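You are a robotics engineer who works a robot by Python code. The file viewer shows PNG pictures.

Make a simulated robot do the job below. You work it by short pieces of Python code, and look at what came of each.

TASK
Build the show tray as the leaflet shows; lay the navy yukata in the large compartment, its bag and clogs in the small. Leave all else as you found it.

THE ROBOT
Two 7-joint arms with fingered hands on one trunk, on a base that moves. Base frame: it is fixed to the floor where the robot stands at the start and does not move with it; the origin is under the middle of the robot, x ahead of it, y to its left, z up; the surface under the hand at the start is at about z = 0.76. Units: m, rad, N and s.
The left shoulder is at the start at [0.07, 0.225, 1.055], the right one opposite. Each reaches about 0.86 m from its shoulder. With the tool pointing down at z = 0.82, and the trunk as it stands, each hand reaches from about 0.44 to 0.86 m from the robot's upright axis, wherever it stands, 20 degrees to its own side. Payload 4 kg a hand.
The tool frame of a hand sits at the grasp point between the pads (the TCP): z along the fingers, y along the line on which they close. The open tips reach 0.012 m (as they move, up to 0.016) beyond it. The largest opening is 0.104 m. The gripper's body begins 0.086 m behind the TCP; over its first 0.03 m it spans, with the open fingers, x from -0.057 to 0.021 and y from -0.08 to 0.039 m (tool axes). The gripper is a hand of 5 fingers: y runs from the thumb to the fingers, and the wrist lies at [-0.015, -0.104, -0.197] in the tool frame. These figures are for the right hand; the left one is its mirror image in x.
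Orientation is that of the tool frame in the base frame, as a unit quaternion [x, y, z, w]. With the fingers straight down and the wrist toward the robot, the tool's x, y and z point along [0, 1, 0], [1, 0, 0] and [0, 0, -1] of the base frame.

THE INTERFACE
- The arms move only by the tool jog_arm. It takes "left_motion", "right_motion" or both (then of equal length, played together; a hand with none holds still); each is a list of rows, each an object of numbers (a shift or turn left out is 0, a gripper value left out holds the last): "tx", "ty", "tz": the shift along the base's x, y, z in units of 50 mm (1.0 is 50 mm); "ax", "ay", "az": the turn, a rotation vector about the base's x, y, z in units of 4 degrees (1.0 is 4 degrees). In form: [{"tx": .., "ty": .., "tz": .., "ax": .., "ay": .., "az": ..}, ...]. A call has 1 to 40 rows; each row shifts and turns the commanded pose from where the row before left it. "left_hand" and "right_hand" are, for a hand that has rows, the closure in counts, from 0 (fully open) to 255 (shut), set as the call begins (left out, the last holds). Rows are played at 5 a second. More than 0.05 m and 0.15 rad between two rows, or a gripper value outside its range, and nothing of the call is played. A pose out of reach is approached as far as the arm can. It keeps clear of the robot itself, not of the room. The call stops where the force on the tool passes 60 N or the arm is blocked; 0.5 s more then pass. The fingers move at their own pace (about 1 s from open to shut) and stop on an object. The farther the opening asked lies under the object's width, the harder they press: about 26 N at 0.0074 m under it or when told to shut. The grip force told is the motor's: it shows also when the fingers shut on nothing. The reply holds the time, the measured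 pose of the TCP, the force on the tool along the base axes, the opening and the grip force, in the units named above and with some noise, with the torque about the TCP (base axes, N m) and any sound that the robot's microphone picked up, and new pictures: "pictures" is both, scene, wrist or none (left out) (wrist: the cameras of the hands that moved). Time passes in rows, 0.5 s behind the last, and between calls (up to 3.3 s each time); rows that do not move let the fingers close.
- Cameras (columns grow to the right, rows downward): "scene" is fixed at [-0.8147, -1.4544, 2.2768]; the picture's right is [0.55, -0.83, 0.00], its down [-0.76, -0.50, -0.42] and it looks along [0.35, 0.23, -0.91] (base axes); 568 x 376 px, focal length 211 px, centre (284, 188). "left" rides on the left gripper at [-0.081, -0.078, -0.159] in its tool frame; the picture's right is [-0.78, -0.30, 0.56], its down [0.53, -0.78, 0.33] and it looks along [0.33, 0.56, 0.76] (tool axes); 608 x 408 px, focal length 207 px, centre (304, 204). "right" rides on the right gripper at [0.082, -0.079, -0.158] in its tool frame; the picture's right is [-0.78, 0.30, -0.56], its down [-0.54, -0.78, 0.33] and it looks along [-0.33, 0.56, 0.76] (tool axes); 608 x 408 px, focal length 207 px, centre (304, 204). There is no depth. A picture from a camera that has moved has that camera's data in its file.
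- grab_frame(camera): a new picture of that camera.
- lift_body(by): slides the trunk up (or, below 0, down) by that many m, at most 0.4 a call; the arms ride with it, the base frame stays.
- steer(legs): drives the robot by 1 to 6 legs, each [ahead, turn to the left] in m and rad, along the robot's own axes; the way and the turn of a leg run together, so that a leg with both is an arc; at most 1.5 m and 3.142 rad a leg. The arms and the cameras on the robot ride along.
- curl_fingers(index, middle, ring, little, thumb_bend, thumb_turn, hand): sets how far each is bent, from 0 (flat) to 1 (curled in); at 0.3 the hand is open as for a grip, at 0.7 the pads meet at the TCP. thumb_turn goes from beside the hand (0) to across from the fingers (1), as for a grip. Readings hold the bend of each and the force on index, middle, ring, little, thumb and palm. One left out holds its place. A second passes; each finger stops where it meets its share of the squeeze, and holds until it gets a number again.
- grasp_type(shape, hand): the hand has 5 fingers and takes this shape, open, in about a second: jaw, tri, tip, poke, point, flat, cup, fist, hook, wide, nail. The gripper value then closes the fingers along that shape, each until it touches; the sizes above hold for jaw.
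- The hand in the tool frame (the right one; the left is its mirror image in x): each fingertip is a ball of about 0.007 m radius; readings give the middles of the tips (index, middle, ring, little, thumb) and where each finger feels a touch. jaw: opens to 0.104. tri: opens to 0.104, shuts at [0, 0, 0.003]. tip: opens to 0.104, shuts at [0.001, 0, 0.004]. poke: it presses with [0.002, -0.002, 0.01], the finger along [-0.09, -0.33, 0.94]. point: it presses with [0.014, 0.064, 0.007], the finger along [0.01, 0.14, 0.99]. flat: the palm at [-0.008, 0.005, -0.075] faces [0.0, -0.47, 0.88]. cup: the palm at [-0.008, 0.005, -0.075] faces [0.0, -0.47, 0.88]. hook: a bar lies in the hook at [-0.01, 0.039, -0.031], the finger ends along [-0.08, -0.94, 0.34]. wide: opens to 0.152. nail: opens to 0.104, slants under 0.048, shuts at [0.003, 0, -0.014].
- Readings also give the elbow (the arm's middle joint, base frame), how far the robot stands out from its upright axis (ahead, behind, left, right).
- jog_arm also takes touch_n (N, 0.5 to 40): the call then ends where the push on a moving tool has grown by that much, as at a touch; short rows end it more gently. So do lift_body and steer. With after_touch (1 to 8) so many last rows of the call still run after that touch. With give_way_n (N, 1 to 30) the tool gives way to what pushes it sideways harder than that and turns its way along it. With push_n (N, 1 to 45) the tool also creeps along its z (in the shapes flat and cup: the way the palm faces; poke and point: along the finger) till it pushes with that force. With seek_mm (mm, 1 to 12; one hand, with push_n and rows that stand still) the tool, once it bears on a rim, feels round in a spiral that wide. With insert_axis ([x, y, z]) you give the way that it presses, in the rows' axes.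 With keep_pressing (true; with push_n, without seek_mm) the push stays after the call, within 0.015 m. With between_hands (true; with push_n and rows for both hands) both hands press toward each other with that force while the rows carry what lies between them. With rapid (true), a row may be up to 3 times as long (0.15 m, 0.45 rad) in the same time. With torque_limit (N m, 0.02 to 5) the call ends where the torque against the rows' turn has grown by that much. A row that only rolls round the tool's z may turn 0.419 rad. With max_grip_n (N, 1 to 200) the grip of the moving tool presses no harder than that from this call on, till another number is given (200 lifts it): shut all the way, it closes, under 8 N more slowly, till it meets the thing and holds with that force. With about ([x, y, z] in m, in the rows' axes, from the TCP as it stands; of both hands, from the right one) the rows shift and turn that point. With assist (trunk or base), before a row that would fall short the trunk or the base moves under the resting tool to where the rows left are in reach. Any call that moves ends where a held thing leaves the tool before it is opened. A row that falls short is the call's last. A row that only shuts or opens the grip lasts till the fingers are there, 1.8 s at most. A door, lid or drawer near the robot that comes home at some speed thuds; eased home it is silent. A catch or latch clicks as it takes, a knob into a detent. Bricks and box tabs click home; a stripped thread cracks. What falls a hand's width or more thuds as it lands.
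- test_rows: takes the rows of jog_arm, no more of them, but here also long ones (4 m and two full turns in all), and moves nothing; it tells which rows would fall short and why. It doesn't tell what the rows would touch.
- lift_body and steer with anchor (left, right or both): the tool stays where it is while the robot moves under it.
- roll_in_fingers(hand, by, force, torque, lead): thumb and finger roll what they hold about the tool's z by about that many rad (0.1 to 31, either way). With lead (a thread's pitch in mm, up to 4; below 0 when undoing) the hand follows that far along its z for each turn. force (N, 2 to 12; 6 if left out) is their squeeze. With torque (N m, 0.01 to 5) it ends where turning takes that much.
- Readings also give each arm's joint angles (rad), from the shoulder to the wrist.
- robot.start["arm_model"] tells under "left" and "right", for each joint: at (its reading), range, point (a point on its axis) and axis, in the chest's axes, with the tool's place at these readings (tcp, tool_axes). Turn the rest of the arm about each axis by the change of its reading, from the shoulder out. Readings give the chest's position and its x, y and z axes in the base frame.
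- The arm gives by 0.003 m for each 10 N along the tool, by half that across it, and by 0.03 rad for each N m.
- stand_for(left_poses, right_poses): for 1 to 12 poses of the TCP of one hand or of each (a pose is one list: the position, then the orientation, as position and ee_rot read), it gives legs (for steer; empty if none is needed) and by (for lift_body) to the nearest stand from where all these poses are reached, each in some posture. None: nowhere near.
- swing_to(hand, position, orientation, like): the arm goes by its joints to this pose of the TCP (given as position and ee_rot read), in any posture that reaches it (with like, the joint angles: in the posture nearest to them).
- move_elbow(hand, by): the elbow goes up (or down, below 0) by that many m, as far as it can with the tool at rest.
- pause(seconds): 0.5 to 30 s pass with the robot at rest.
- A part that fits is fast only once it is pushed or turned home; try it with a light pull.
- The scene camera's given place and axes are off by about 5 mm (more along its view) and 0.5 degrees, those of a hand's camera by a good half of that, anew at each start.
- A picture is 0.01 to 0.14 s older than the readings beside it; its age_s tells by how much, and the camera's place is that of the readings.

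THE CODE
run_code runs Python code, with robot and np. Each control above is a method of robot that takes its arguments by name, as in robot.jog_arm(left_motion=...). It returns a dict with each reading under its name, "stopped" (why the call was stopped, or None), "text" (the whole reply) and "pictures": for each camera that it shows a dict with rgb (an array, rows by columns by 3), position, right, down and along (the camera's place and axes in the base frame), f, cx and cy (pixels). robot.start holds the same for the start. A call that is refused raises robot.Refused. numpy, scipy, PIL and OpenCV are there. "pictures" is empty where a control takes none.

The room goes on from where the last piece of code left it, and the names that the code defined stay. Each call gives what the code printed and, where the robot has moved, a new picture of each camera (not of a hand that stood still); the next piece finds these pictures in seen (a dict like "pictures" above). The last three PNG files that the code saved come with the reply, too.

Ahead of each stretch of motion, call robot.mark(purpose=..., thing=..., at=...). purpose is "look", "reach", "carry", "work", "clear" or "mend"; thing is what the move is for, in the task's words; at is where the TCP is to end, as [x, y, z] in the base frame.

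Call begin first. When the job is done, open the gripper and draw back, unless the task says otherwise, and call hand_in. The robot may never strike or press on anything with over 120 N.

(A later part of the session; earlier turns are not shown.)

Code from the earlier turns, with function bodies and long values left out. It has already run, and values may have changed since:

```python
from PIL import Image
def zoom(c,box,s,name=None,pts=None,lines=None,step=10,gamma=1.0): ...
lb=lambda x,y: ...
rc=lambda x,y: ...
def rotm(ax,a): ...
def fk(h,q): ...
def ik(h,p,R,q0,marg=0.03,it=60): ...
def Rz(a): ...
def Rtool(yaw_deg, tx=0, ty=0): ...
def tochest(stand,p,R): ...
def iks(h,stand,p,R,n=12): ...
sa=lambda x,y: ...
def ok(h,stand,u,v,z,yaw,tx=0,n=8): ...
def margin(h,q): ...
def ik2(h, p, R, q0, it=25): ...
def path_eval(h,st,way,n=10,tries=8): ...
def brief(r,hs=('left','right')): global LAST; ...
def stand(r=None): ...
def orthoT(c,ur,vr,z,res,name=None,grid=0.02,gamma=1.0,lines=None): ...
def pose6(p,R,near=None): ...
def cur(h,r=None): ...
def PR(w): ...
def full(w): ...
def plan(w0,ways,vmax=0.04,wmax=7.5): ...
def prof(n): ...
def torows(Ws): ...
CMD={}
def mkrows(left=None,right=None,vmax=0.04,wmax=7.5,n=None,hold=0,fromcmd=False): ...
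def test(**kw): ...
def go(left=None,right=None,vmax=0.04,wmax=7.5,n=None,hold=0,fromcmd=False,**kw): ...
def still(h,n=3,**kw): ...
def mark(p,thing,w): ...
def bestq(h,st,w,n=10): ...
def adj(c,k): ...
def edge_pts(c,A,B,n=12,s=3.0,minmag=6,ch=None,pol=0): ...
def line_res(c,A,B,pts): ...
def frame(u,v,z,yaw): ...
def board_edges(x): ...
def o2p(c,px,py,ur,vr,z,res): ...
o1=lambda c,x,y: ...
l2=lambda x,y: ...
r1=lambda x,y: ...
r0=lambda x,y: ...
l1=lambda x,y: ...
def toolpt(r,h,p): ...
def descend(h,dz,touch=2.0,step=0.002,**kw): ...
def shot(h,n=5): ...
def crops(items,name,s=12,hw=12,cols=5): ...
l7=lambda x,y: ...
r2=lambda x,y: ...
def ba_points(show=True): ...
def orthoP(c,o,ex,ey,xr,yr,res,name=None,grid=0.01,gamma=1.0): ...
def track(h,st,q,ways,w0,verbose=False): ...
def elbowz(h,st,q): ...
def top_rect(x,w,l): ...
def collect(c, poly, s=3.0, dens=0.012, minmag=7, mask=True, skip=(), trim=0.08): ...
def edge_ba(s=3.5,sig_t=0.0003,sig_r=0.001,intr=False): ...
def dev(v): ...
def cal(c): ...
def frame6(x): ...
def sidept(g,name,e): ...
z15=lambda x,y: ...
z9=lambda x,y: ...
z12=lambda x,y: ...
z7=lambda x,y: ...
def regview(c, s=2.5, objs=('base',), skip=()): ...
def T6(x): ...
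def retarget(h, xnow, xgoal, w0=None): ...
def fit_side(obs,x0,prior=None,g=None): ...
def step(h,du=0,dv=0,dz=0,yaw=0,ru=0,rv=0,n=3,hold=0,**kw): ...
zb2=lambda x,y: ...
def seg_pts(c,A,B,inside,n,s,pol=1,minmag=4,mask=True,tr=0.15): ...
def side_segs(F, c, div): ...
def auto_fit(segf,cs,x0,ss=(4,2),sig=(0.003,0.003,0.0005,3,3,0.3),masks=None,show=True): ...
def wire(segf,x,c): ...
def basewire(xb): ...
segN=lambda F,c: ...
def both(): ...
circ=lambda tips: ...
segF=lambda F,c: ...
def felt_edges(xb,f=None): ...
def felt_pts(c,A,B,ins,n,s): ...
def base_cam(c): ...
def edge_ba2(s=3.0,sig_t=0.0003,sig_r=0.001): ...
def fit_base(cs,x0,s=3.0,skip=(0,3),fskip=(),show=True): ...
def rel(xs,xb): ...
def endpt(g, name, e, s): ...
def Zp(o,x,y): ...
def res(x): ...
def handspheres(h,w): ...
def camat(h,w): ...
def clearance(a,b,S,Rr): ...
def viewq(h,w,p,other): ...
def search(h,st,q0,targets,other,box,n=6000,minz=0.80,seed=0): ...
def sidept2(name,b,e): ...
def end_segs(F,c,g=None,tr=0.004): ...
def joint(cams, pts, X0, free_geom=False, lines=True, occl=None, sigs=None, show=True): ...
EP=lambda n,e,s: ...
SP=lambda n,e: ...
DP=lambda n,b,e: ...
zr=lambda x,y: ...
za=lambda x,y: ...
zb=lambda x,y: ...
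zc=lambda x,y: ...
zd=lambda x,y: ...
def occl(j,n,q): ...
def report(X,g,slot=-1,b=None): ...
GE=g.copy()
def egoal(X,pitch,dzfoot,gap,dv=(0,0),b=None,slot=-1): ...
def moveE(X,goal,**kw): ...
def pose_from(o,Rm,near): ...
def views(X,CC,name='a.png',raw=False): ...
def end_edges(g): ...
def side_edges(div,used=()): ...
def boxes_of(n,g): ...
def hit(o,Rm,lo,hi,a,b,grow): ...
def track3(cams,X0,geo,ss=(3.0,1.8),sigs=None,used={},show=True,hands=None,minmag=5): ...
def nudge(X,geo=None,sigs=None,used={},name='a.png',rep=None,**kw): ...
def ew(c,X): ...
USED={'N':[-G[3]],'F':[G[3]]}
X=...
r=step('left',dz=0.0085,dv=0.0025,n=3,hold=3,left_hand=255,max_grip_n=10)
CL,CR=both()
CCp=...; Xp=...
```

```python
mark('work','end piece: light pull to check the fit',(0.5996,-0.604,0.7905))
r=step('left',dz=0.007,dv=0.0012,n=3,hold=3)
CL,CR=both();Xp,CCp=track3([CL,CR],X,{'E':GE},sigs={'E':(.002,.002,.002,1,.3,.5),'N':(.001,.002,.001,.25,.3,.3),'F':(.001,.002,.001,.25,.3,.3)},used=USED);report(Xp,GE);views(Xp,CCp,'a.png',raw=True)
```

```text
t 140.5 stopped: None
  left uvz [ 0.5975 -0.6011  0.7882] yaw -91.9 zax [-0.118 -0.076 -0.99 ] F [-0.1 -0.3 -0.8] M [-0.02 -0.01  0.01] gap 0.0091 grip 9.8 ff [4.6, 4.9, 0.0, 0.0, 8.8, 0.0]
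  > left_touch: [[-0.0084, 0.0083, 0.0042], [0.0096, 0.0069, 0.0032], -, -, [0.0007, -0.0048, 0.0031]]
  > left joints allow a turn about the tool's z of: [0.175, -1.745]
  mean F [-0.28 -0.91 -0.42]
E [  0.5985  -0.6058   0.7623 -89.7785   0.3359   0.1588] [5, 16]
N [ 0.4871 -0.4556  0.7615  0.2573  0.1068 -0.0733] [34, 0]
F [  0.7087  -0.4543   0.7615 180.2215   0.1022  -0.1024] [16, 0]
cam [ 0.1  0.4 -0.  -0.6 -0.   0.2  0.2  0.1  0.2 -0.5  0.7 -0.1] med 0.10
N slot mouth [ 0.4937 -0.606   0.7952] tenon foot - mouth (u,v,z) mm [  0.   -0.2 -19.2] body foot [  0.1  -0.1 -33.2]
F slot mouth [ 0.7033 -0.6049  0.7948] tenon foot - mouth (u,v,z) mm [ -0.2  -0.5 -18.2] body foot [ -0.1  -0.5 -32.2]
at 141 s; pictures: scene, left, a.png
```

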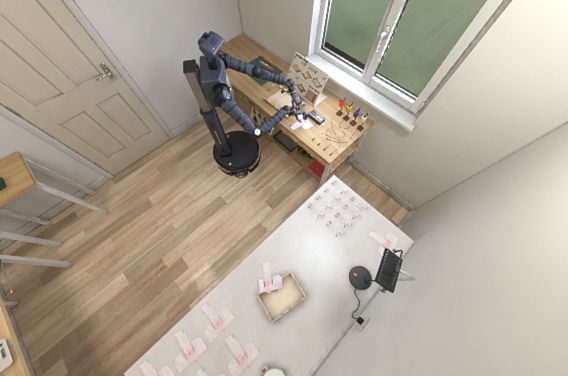

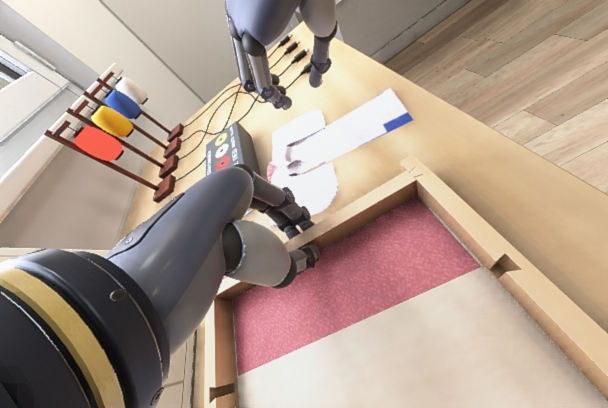

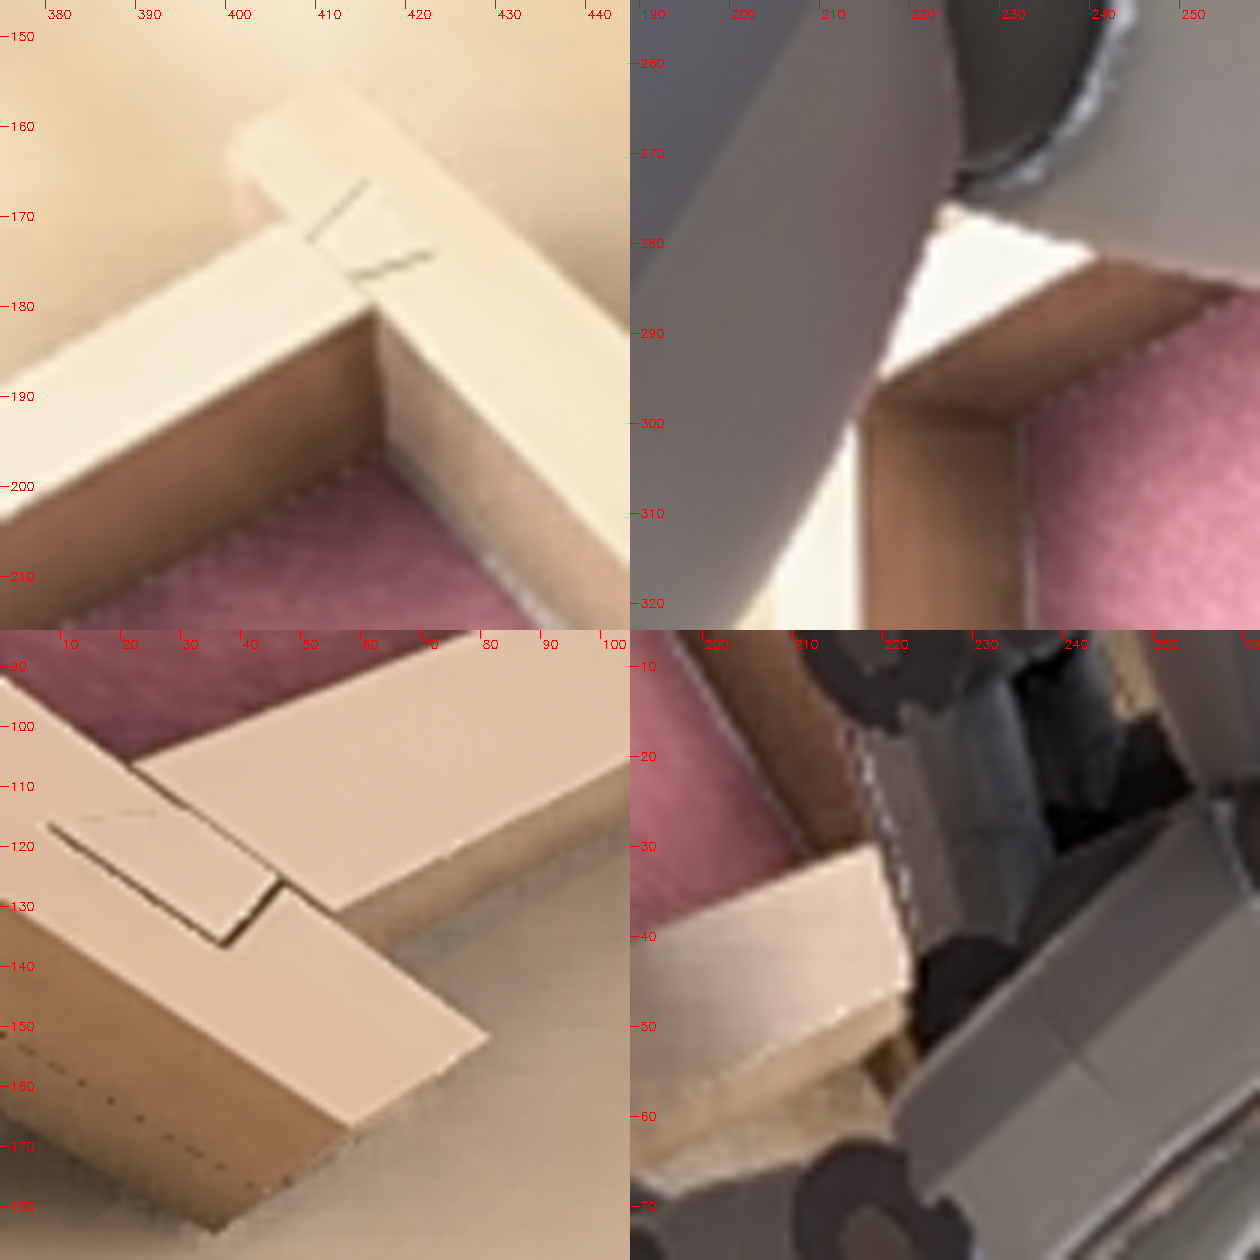

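```python
for k in 'ENF': X[k][1]+=0.0035
Xp,CCp=track3([CL,CR],X,{'E':GE},sigs={'E':(.002,.002,.002,1,.3,.5),'N':(.001,.002,.0003,.25,.1,.05),'F':(.001,.002,.0003,.25,.1,.05)},used=USED);report(Xp,GE)
X=Xp
w=cur('left')
ways=[(w[0],w[1],0.84,w[3],w[4]*0.7,w[5]*0.7),(0.66,-0.36,0.90,-55,0,0),(0.79,-0.04,0.88,-5,0,0),(0.8137,0.012,0.835,3.7,0,0)]
test(left=ways+[(0.8137,0.012,0.792,3.7,0,0)])
```

```text
E [  0.5986  -0.6022   0.7614 -89.7893   0.1601  -0.1929] [28, 44]
N [ 0.4871 -0.452   0.7614  0.2135  0.0999 -0.0032] [44, 3]
F [  0.7088  -0.4509   0.7614 180.2305   0.0603   0.0072] [26, 0]
cam [-0.1  0.2  0.2 -0.2 -0.4  0.2  0.1 -0.  -0.1  0.2  0.1  0.1] med 0.12
N slot mouth [ 0.4936 -0.6026  0.7949] tenon foot - mouth (u,v,z) mm [  0.3  -0.  -19.1] body foot [  0.3  -0.  -33.1]
F slot mouth [ 0.7035 -0.6015  0.7949] tenon foot - mouth (u,v,z) mm [ -0.2  -0.4 -19.8] body foot [ -0.2  -0.3 -33.8]
22 rows: every row is in reach
left fingertips at the last pose, as now bent (base frame): [[0.81, -0.165, 0.788], [0.812, -0.148, 0.788], [0.799, -0.13, 0.857], [0.799, -0.118, 0.861], [0.789, -0.155, 0.79]]
at 141 s; pictures: scene
```

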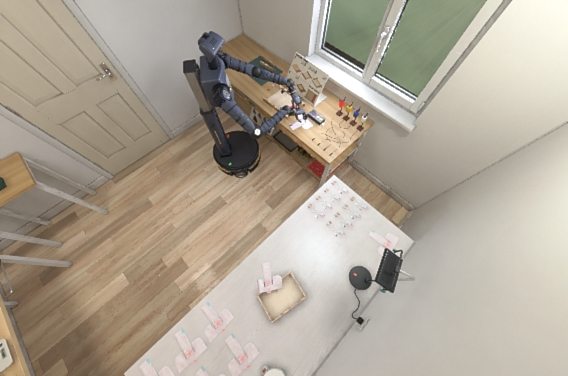

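```python
mark('clear','first end piece',(0.5975,-0.601,0.84))
r=step('left',dz=-0.001,n=2,left_hand=172)
mark('reach','second end piece',(0.8137,0.012,0.835))
r=go(left=ways,vmax=0.045)
c=cal(shot('left')) if False else None
CL,CR=both()
Image.fromarray(np.hstack([CL['rgb'],CR['rgb']]).astype(np.uint8)).save('c.png')
```

```text
t 142.4 stopped: None
  left uvz [ 0.5977 -0.602   0.7869] yaw -91.9 zax [-0.12  -0.076 -0.99 ] F [ 0.2 -0.1  0. ] M [ 0.01  0.   -0.02] gap 0.0334 grip 0.1 ff [0.0, 0.1, 0.0, 0.1, 0.1, 0.0]
  > left joints allow a turn about the tool's z of: [0.175, -1.745]
t 146.7 stopped: None
  left uvz [0.8152 0.0133 0.8347] yaw 3.4 zax [ 0.  0. -1.] F [-0.4 -1.4  0.7] M [-0.02 -0.    0.01] gap 0.0331 grip 0.0 ff [0.0, 0.0, 0.0, 0.0, 0.0, 0.1]
  > left joints allow a turn about the tool's z of: [2.094, -2.443]
at 147 s; pictures: scene, left, c.png
```

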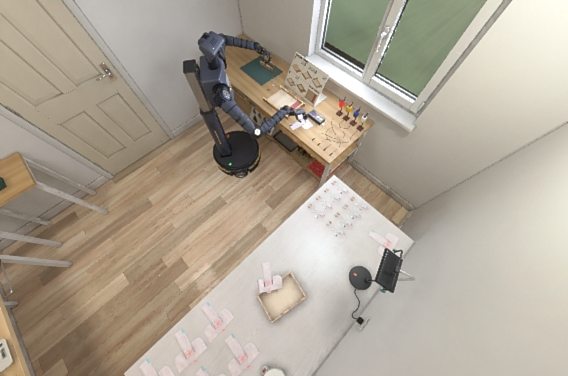

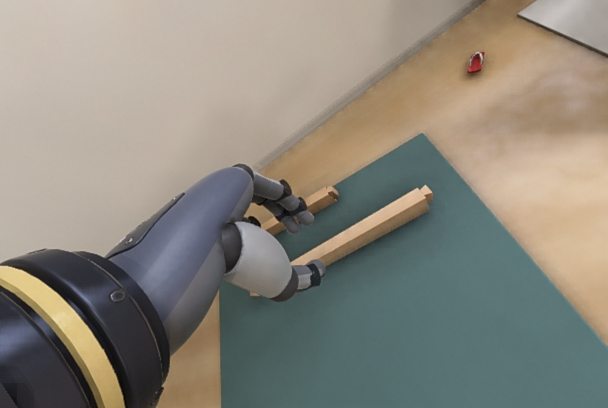

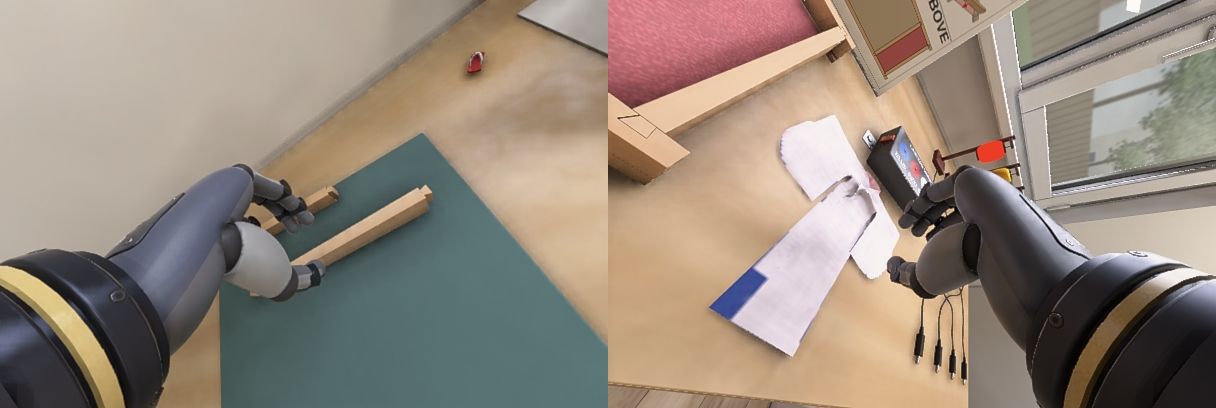

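```python
X1=dict(X)   # tray with the first end
def ewire(x,g,col=(0,255,0)):
    F=frame6(x);P=lambda *a:F(*endpt(g,*a));L=[]
    for s_ in (1,-1):
        L+=[(P('sh',1,s_),P('sh',-1,s_)),(P('bb',1,s_),P('bb',-1,s_))]
        for e in (1,-1): L+=[(P('sh',e,s_),P('bb',e,s_)),(P('tt',e,s_),P('tb',e,s_)),(P('tt',e,s_),P('nk',e,s_))]
    for e in (1,-1): L+=[(P('tt',e,1),P('tt',e,-1)),(P('tb',e,1),P('tb',e,-1))]
    return [(a,b,col) for a,b in L]
x2=np.array([0.8137,0.012,0.7666,3.7,0,0])
zoom(CL,(230,160,450,320),6,'a.png',gamma=0.8,lines=ewire(x2,GE))
zoom(CL,(300,165,445,235),9,'b.png',gamma=0.7);
zoom(CR,(190,0,270,80),10,'c.png',gamma=0.8);
```

```text
at 147 s; pictures: a.png, b.png, c.png
```

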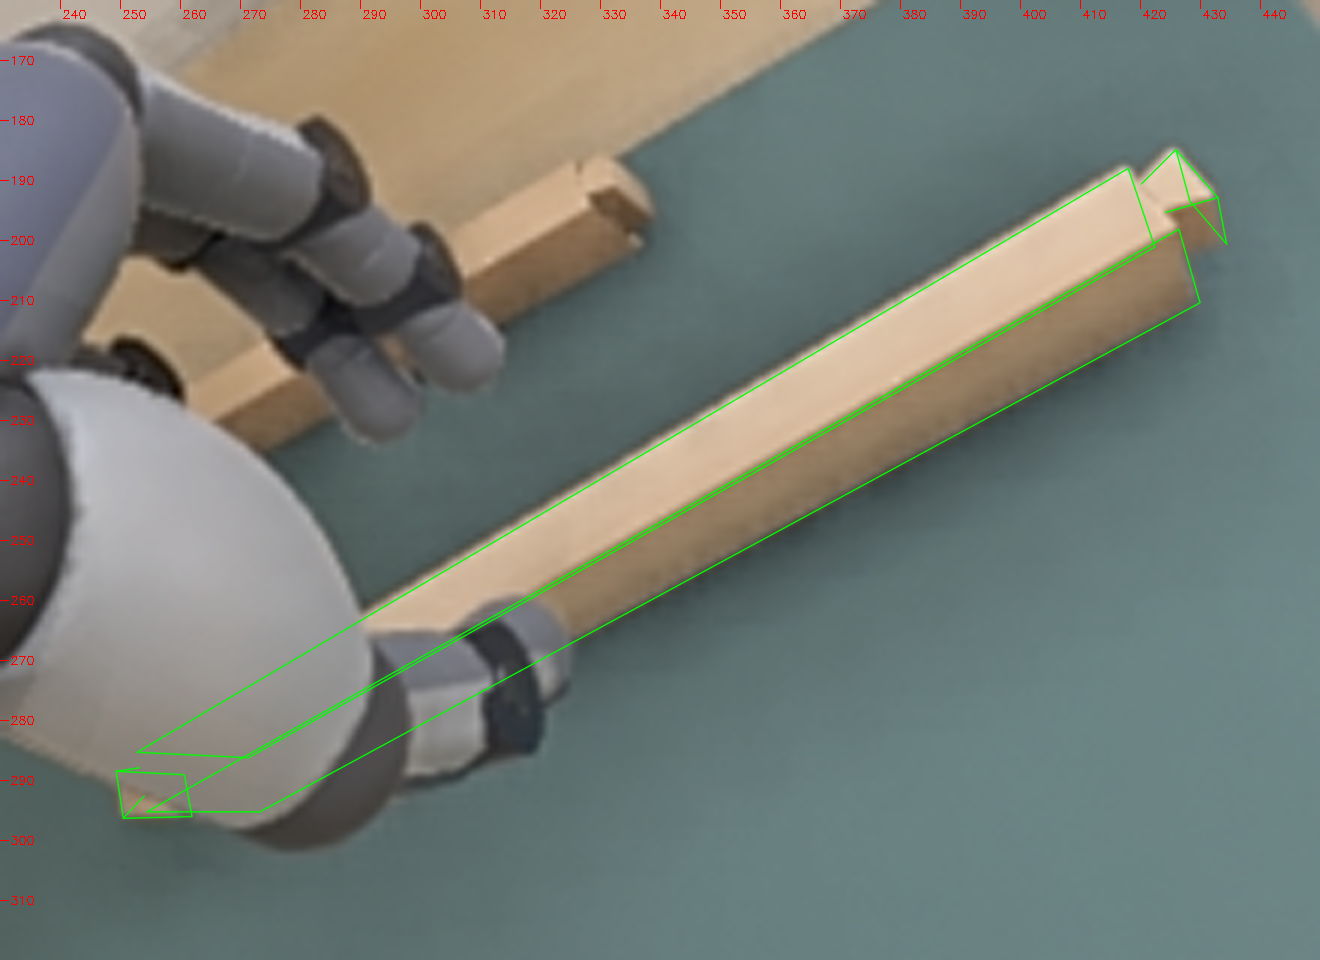

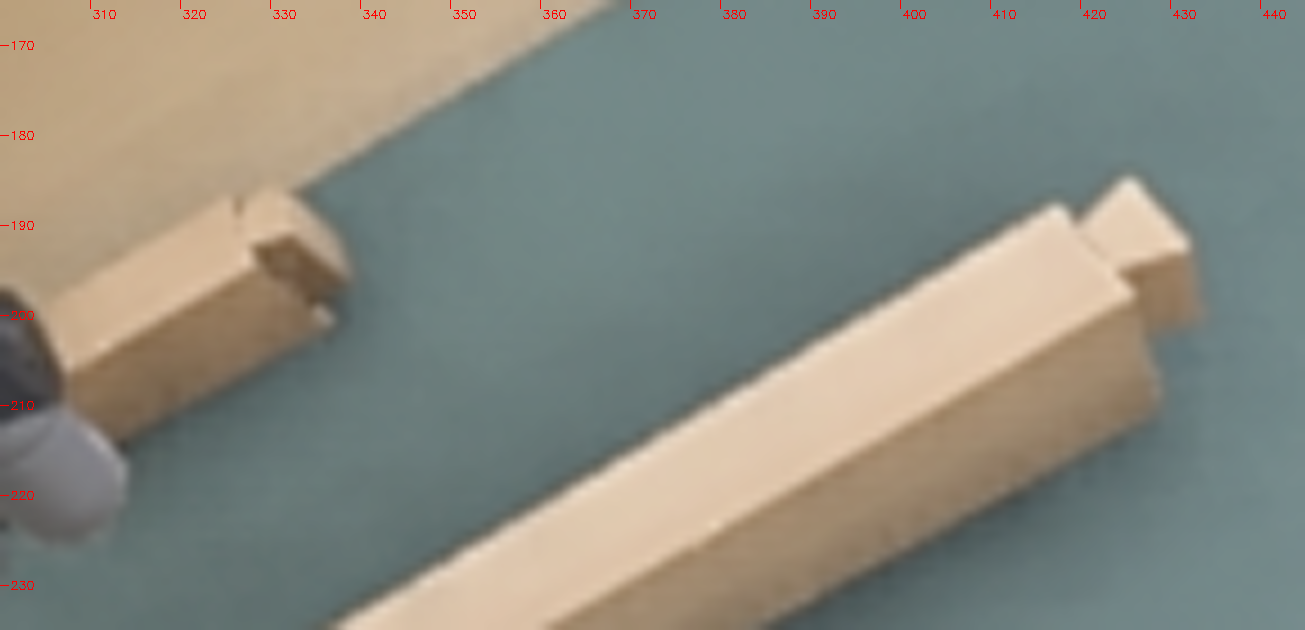

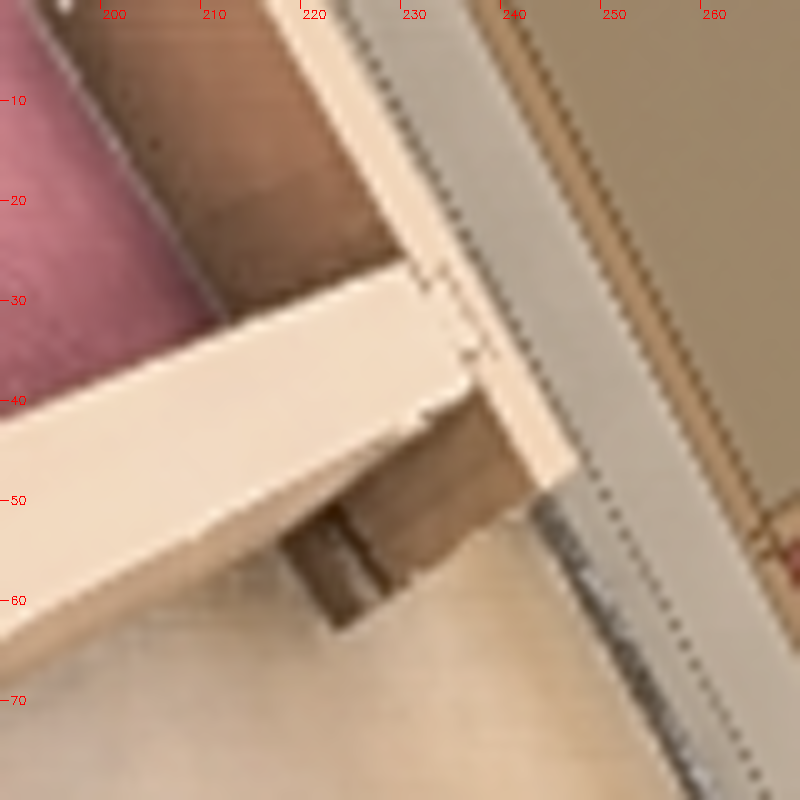

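```python
Xe,_=track3([CL],{'E':x2},{'E':GE},sigs={'E':(.003,.003,.0005,2,.3,.05)})
x2=Xe['E'];print(cur('left'))
CHOV=CL
mark('reach','second end piece',(x2[0],x2[1],0.7925))
r=go(left=[(x2[0],x2[1],0.7925,x2[3],0,0)],vmax=0.02,left_hand=185)
CL=cal(shot('left',4));Xe,_=track3([CL],{'E':x2},{'E':GE},sigs={'E':(.003,.003,.0005,2,.3,.05)});x2=Xe['E'];print(cur('left'))
zoom(CL,(200,140,460,330),5,'a.png',gamma=0.8,lines=ewire(x2,GE));
```

```text
E [ 0.814   0.0121  0.7667  3.7608  0.0795 -0.0001] [64]
cam [ 0.1  0.   0.1  0.   0.1 -0.1] med 0.08
[0.8152 0.0133 0.8347 3.3631 0.     0.    ]
t 148.0 stopped: None
  left uvz [0.8135 0.0109 0.7924] yaw 3.8 zax [ 0.  0. -1.] F [ 0.5 -0.2 -0.5] M [0.03 0.01 0.01] gap 0.0295 grip 0.0 ff [0.1, 0.0, 0.0, 0.1, 0.1, 0.0]
  > left joints allow a turn about the tool's z of: [0.524, -2.269]
E [ 0.8139  0.0127  0.7668  3.6345  0.1243 -0.0001] [55]
cam [ 0.1  0.   0.1  0.   0.1 -0. ] med 0.07
[0.8135 0.0109 0.7924 3.7731 0.     0.    ]
at 148 s; pictures: scene, left, a.png
```

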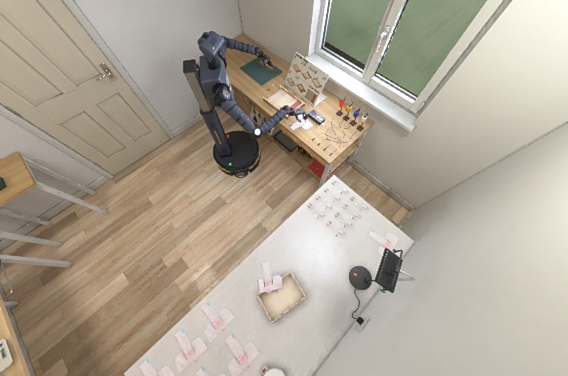

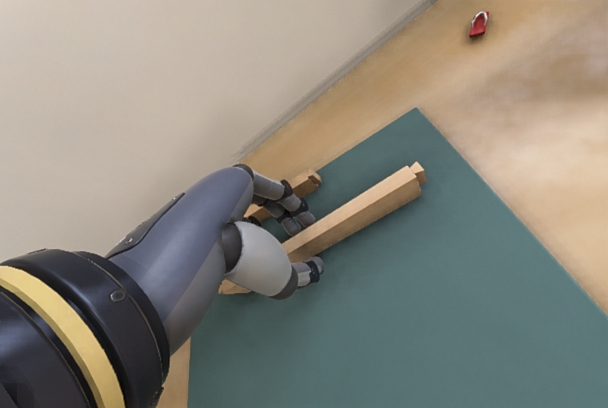

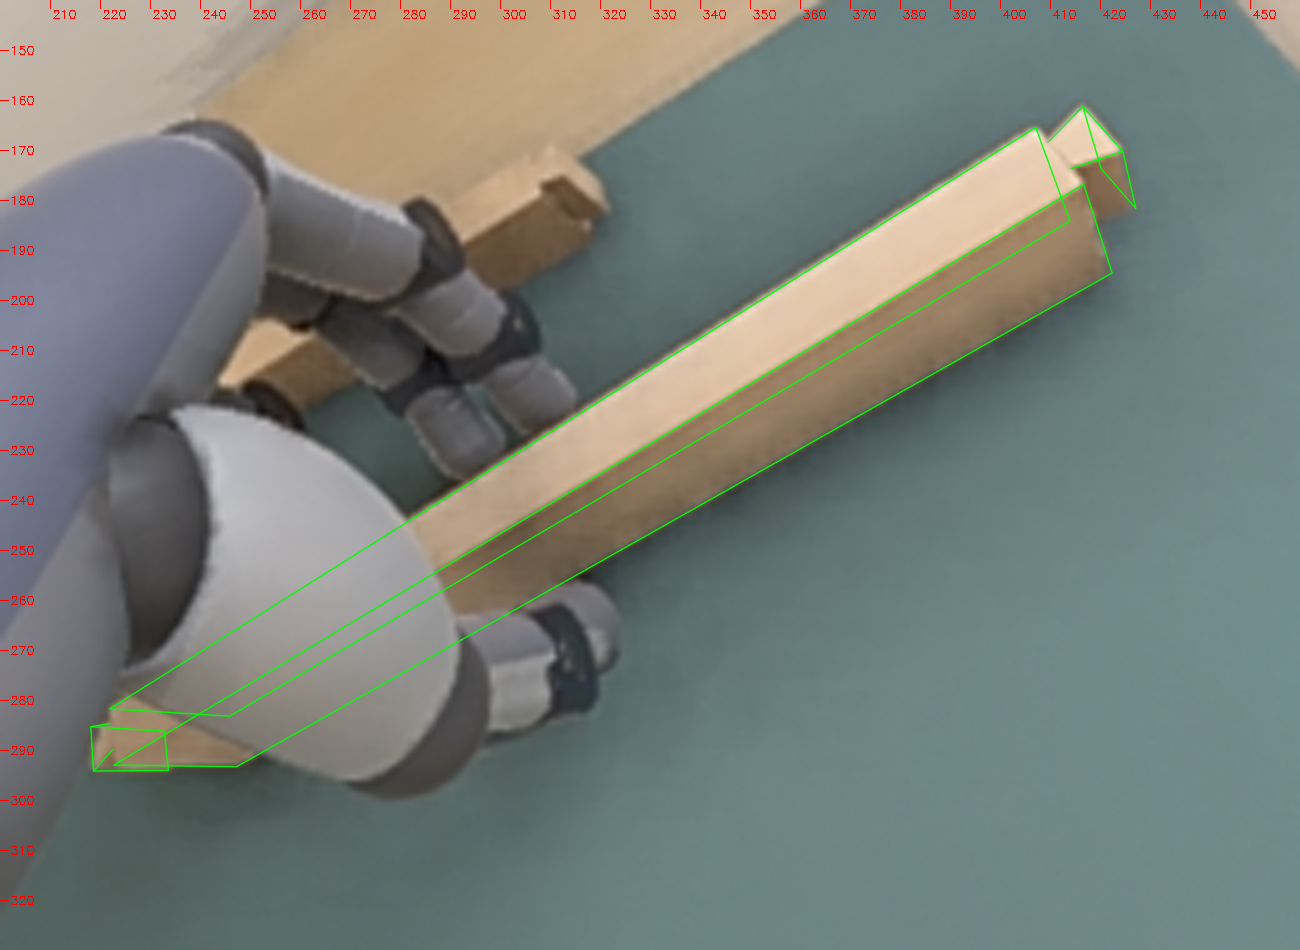

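```python
CLOW=CL
r=step('left',dv=0.001,n=1,hold=3,left_hand=255,max_grip_n=10)
CL=cal(shot('left',4));Xe,_=track3([CL],{'E':x2},{'E':GE},ss=(4,2.5,1.8),sigs={'E':(.003,.003,.0007,2,3,.3)});x2=Xe['E'];print(cur('left'))
zoom(CL,(200,140,460,330),5,'a.png',gamma=0.8,lines=ewire(x2,GE));
```

```text
t 149.3 stopped: None
  left uvz [0.8135 0.0126 0.7929] yaw 3.8 zax [-0.     0.003 -1.   ] F [-0.4  0.7  1.4] M [-0.03 -0.02  0.04] gap 0.0076 grip 7.7 ff [1.3, 0.1, 0.1, 0.0, 1.2, 0.1]
  > left_touch: [[-0.0091, 0.0045, 0.0039], -, -, -, [0.0006, -0.008, 0.0035]]
  > left joints allow a turn about the tool's z of: [0.524, -2.269]
  mean F [0.11 0.16 0.19]
E [ 0.8107  0.0117  0.767   2.6497  0.2956 -0.014 ] [59]
cam [ 0.  -0.   0.1  0.1 -0.  -0. ] med 0.07
[0.8135 0.0126 0.7929 3.7731 0.0113 0.1616]
at 149 s; pictures: scene, left, a.png
```

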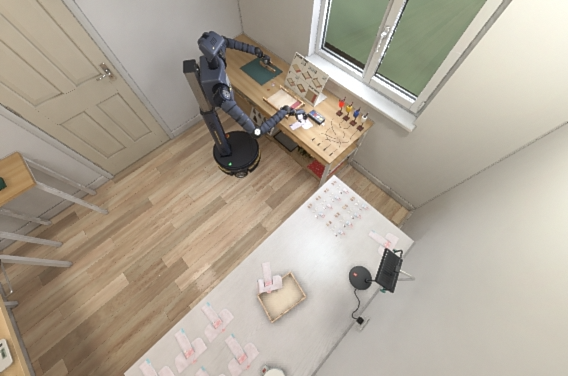

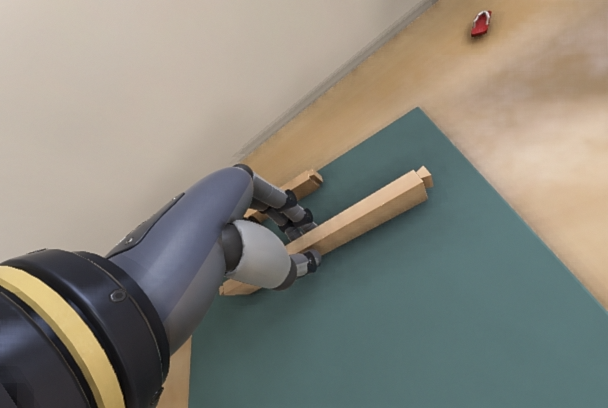

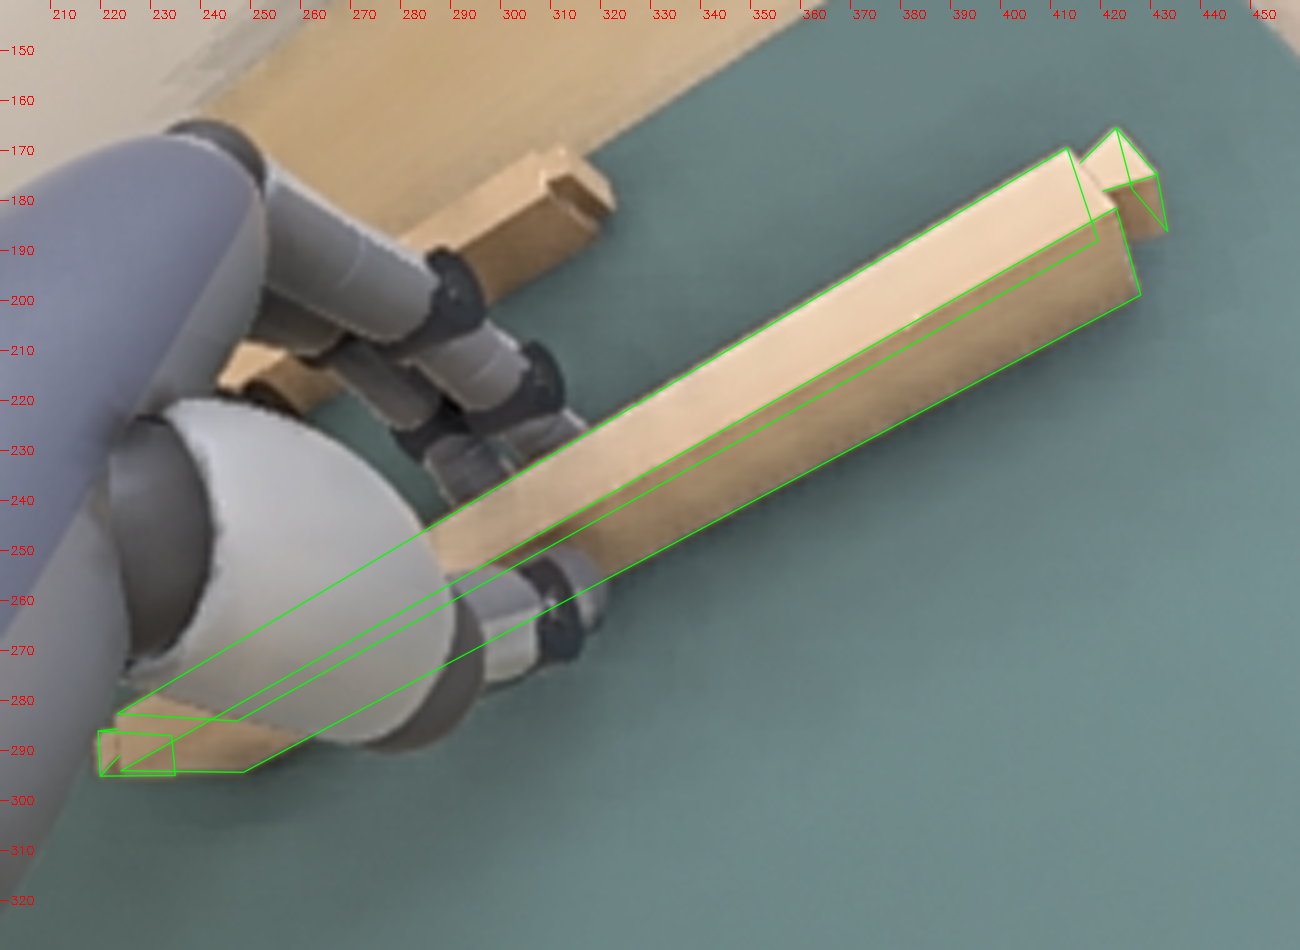

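```python
mark('carry','second end piece',(0.5985,-0.3005,0.84))
w0=cur('left')
r=robot.jog_arm(left_motion=[{'tx':0.0}]*2+[{'tz':0.08},{'tz':0.2},{'tz':0.32}],left_hand=255,max_grip_n=10);brief(r,['left']);CMD.pop('left',None)
def ride(xe,w0,w1):
    p0,R0_=PR(w0);p1,R1_=PR(w1);o,Rm=T6(xe);D=R1_@R0_.T
    return pose_from(p1+D@(o-p0),D@Rm,xe[3]+w1[3]-w0[3])
x2=ride(x2,w0,cur('left'))
CL=cal(shot('left',4));Xe,_=track3([CL],{'E':x2},{'E':GE},ss=(5,3,1.8),sigs={'E':(.003,.003,.001,3,5,2)});x2=Xe['E'];print(cur('left'))
zoom(CL,(200,140,460,330),5,'a.png',gamma=0.8,lines=ewire(x2,GE));
```

```text
t 150.8 stopped: None
  left uvz [0.8127 0.0118 0.8214] yaw 3.8 zax [-0.     0.003 -1.   ] F [ 0.3  0.4 -0.3] M [-0.01  0.01  0.05] gap 0.0086 grip 9.7 ff [4.5, 4.2, 0.1, 0.0, 8.6, 0.0]
  > left_touch: [[-0.0091, 0.0051, 0.0035], [0.0093, 0.0055, 0.003], -, -, [0.0, -0.0071, 0.0033]]
  > left joints allow a turn about the tool's z of: [0.524, -2.443]
E [0.8108 0.0122 0.7964 3.9032 1.8964 0.647 ] [56]
cam [ 0.2  0.1  0.1 -0.1  0.3 -0.1] med 0.08
[0.8127 0.0118 0.8214 3.7731 0.0113 0.1616]
at 151 s; pictures: scene, left, a.png
```

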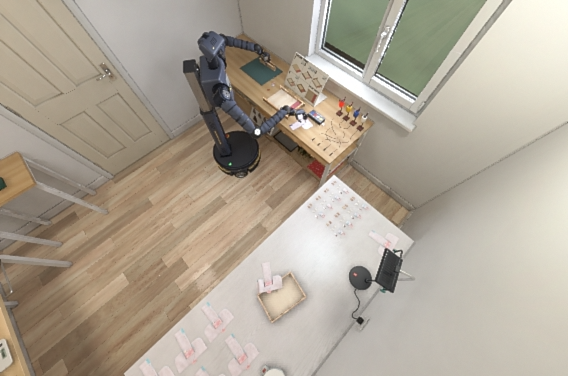

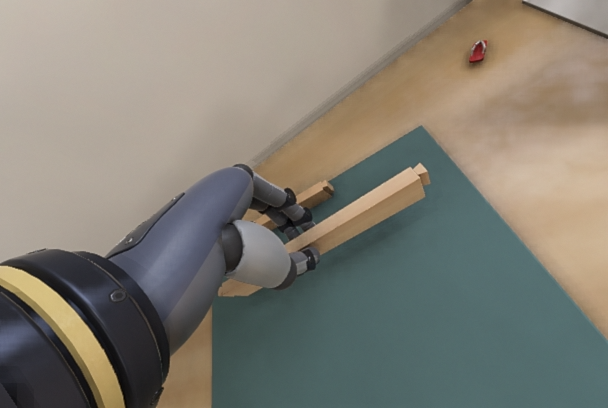

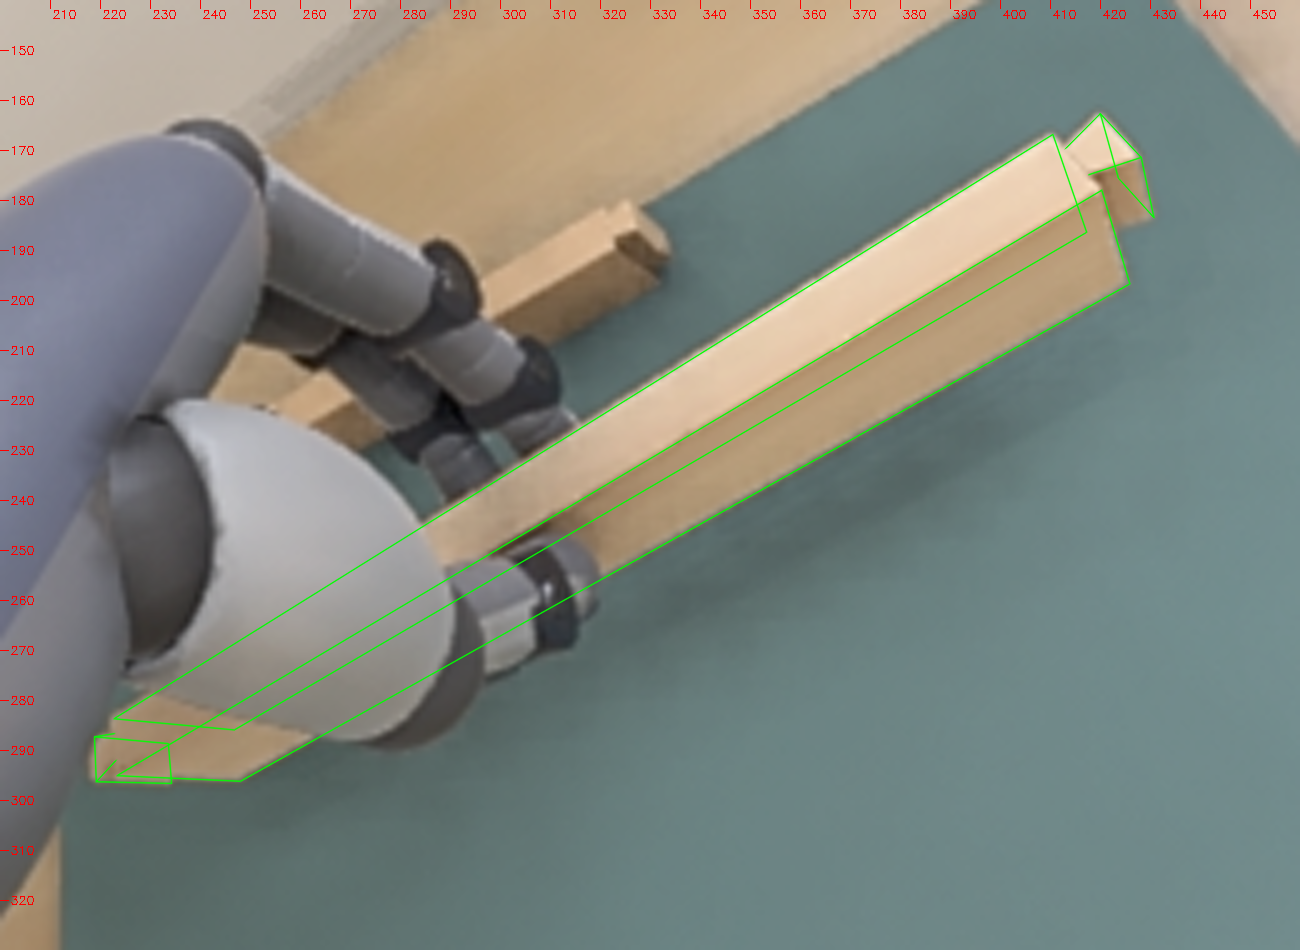

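```python
X=dict(X1);X['E']=x2
goal=egoal(X,1.5,0.007,None,slot=1);print(goal)
wg=retarget('left',x2,goal);print(wg)
lw=[(0.79,-0.02,0.86,-8,0,0),(0.66,-0.22,0.87,-65,wg[4]*0.7,wg[5]*0.7),np.r_[wg[0],wg[1]+0.004,wg[2]+0.018,wg[3:]],wg]
wr=cur('right');rw=[(wr[0],-0.62,0.85,wr[3],wr[4],wr[5]),(wr[0],-0.453,0.8295,wr[3],wr[4],wr[5])]
test(left=lw,right=rw)
HR=handspheres('right',np.array(rw[-1]));HL=handspheres('left',wg)
d=np.linalg.norm(HR[0][:,None]-HL[0][None],axis=2)-HR[1][:,None]-HL[1][None];print('hand clearance',d.min(),'lowest right',(HR[0][:,2]-HR[1]).min())
```

```text
[  0.5974  -0.3009   0.8046 -89.6989   0.       1.5   ]
[  0.5965  -0.3019   0.8297 -89.8236  -1.8832   1.0189]
16 rows: every row is in reach
left fingertips at the last pose, as now bent (base frame): [[0.511, -0.425, 0.827], [0.529, -0.429, 0.828], [0.547, -0.414, 0.896], [0.559, -0.416, 0.901], [0.524, -0.405, 0.827]]
right fingertips at the last pose, as now bent (base frame): [[0.445, -0.551, 0.828], [0.441, -0.566, 0.836], [0.438, -0.579, 0.846], [0.435, -0.588, 0.864], [0.403, -0.55, 0.825]]
hand clearance 0.06966598165503923 lowest right 0.8168038830028235
at 151 s; pictures: scene
```

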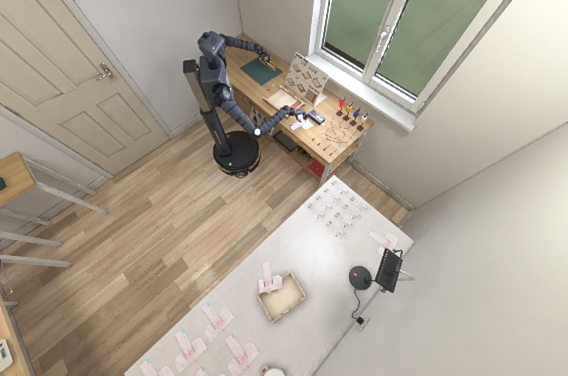

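```python
mark('carry','second end piece',wg[:3])
w0=cur('left');r=go(left=lw,right=rw,vmax=0.035,wmax=6.5)
X['E']=ride(x2,w0,cur('left'))
CL,CR=both()
X,CC=track3([CL,CR],X,{'E':GE},ss=(5,3,1.8),used=USED,sigs={'E':(.003,.003,.003,2,3,2),'N':(.0015,.0015,.0003,.4,.1,.02),'F':(.0015,.0015,.0003,.4,.1,.02)});report(X,GE,slot=1);views(X,CC,'a.png')
Image.fromarray(np.hstack([CL['rgb'],CR['rgb']]).astype(np.uint8)).save('c.png')
```

```text
t 154.8 stopped: None
  left uvz [ 0.5966 -0.3006  0.8299] yaw -89.6 zax [ 0.01  -0.035 -0.999] F [1.2 0.  0.2] M [0.01 0.03 0.  ] gap 0.0085 grip 9.9 ff [4.5, 4.1, 0.1, 0.0, 8.6, 0.0]
  right uvz [ 0.528  -0.4533  0.8307] yaw 2.6 zax [ 0.164 -0.42  -0.893] F [0.9 1.1 0. ] M [ 0.04  0.03 -0.02] gap 0.0288 grip 0.1 ff [0.0, 0.0, 0.0, 0.1, 0.0, 0.1]
  > left_touch: [[-0.0081, 0.0054, 0.0027], [0.0089, 0.0052, 0.0036], -, -, [0.0009, -0.0068, 0.0037]]
  > left joints allow a turn about the tool's z of: [2.967, -1.745]
  > right joints allow a turn about the tool's z of: [0.873, -3.84]
E [  0.5958  -0.3006   0.8045 -91.2282  -0.5883  -1.4564] [53, 77]
N [ 0.487  -0.4517  0.7613  0.0747  0.1078 -0.0045] [43, 63]
F [  0.7088  -0.4507   0.7613 180.1423   0.0723   0.0063] [33, 35]
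cam [-0.  -0.4 -0.2  1.3 -0.6 -0.6  0.4 -0.4 -0.1  0.2 -0.3  0.2] med 0.18
N slot mouth [ 0.4927 -0.3011  0.7947] tenon foot - mouth (u,v,z) mm [-1.2  2.9 26.5] body foot [-1.6  2.8 12.5]
F slot mouth [ 0.7025 -0.3001  0.7947] tenon foot - mouth (u,v,z) mm [-1.7 -2.6 21.1] body foot [-2.1 -2.8  7.1]
at 155 s; pictures: scene, right, left, a.png, c.png
```

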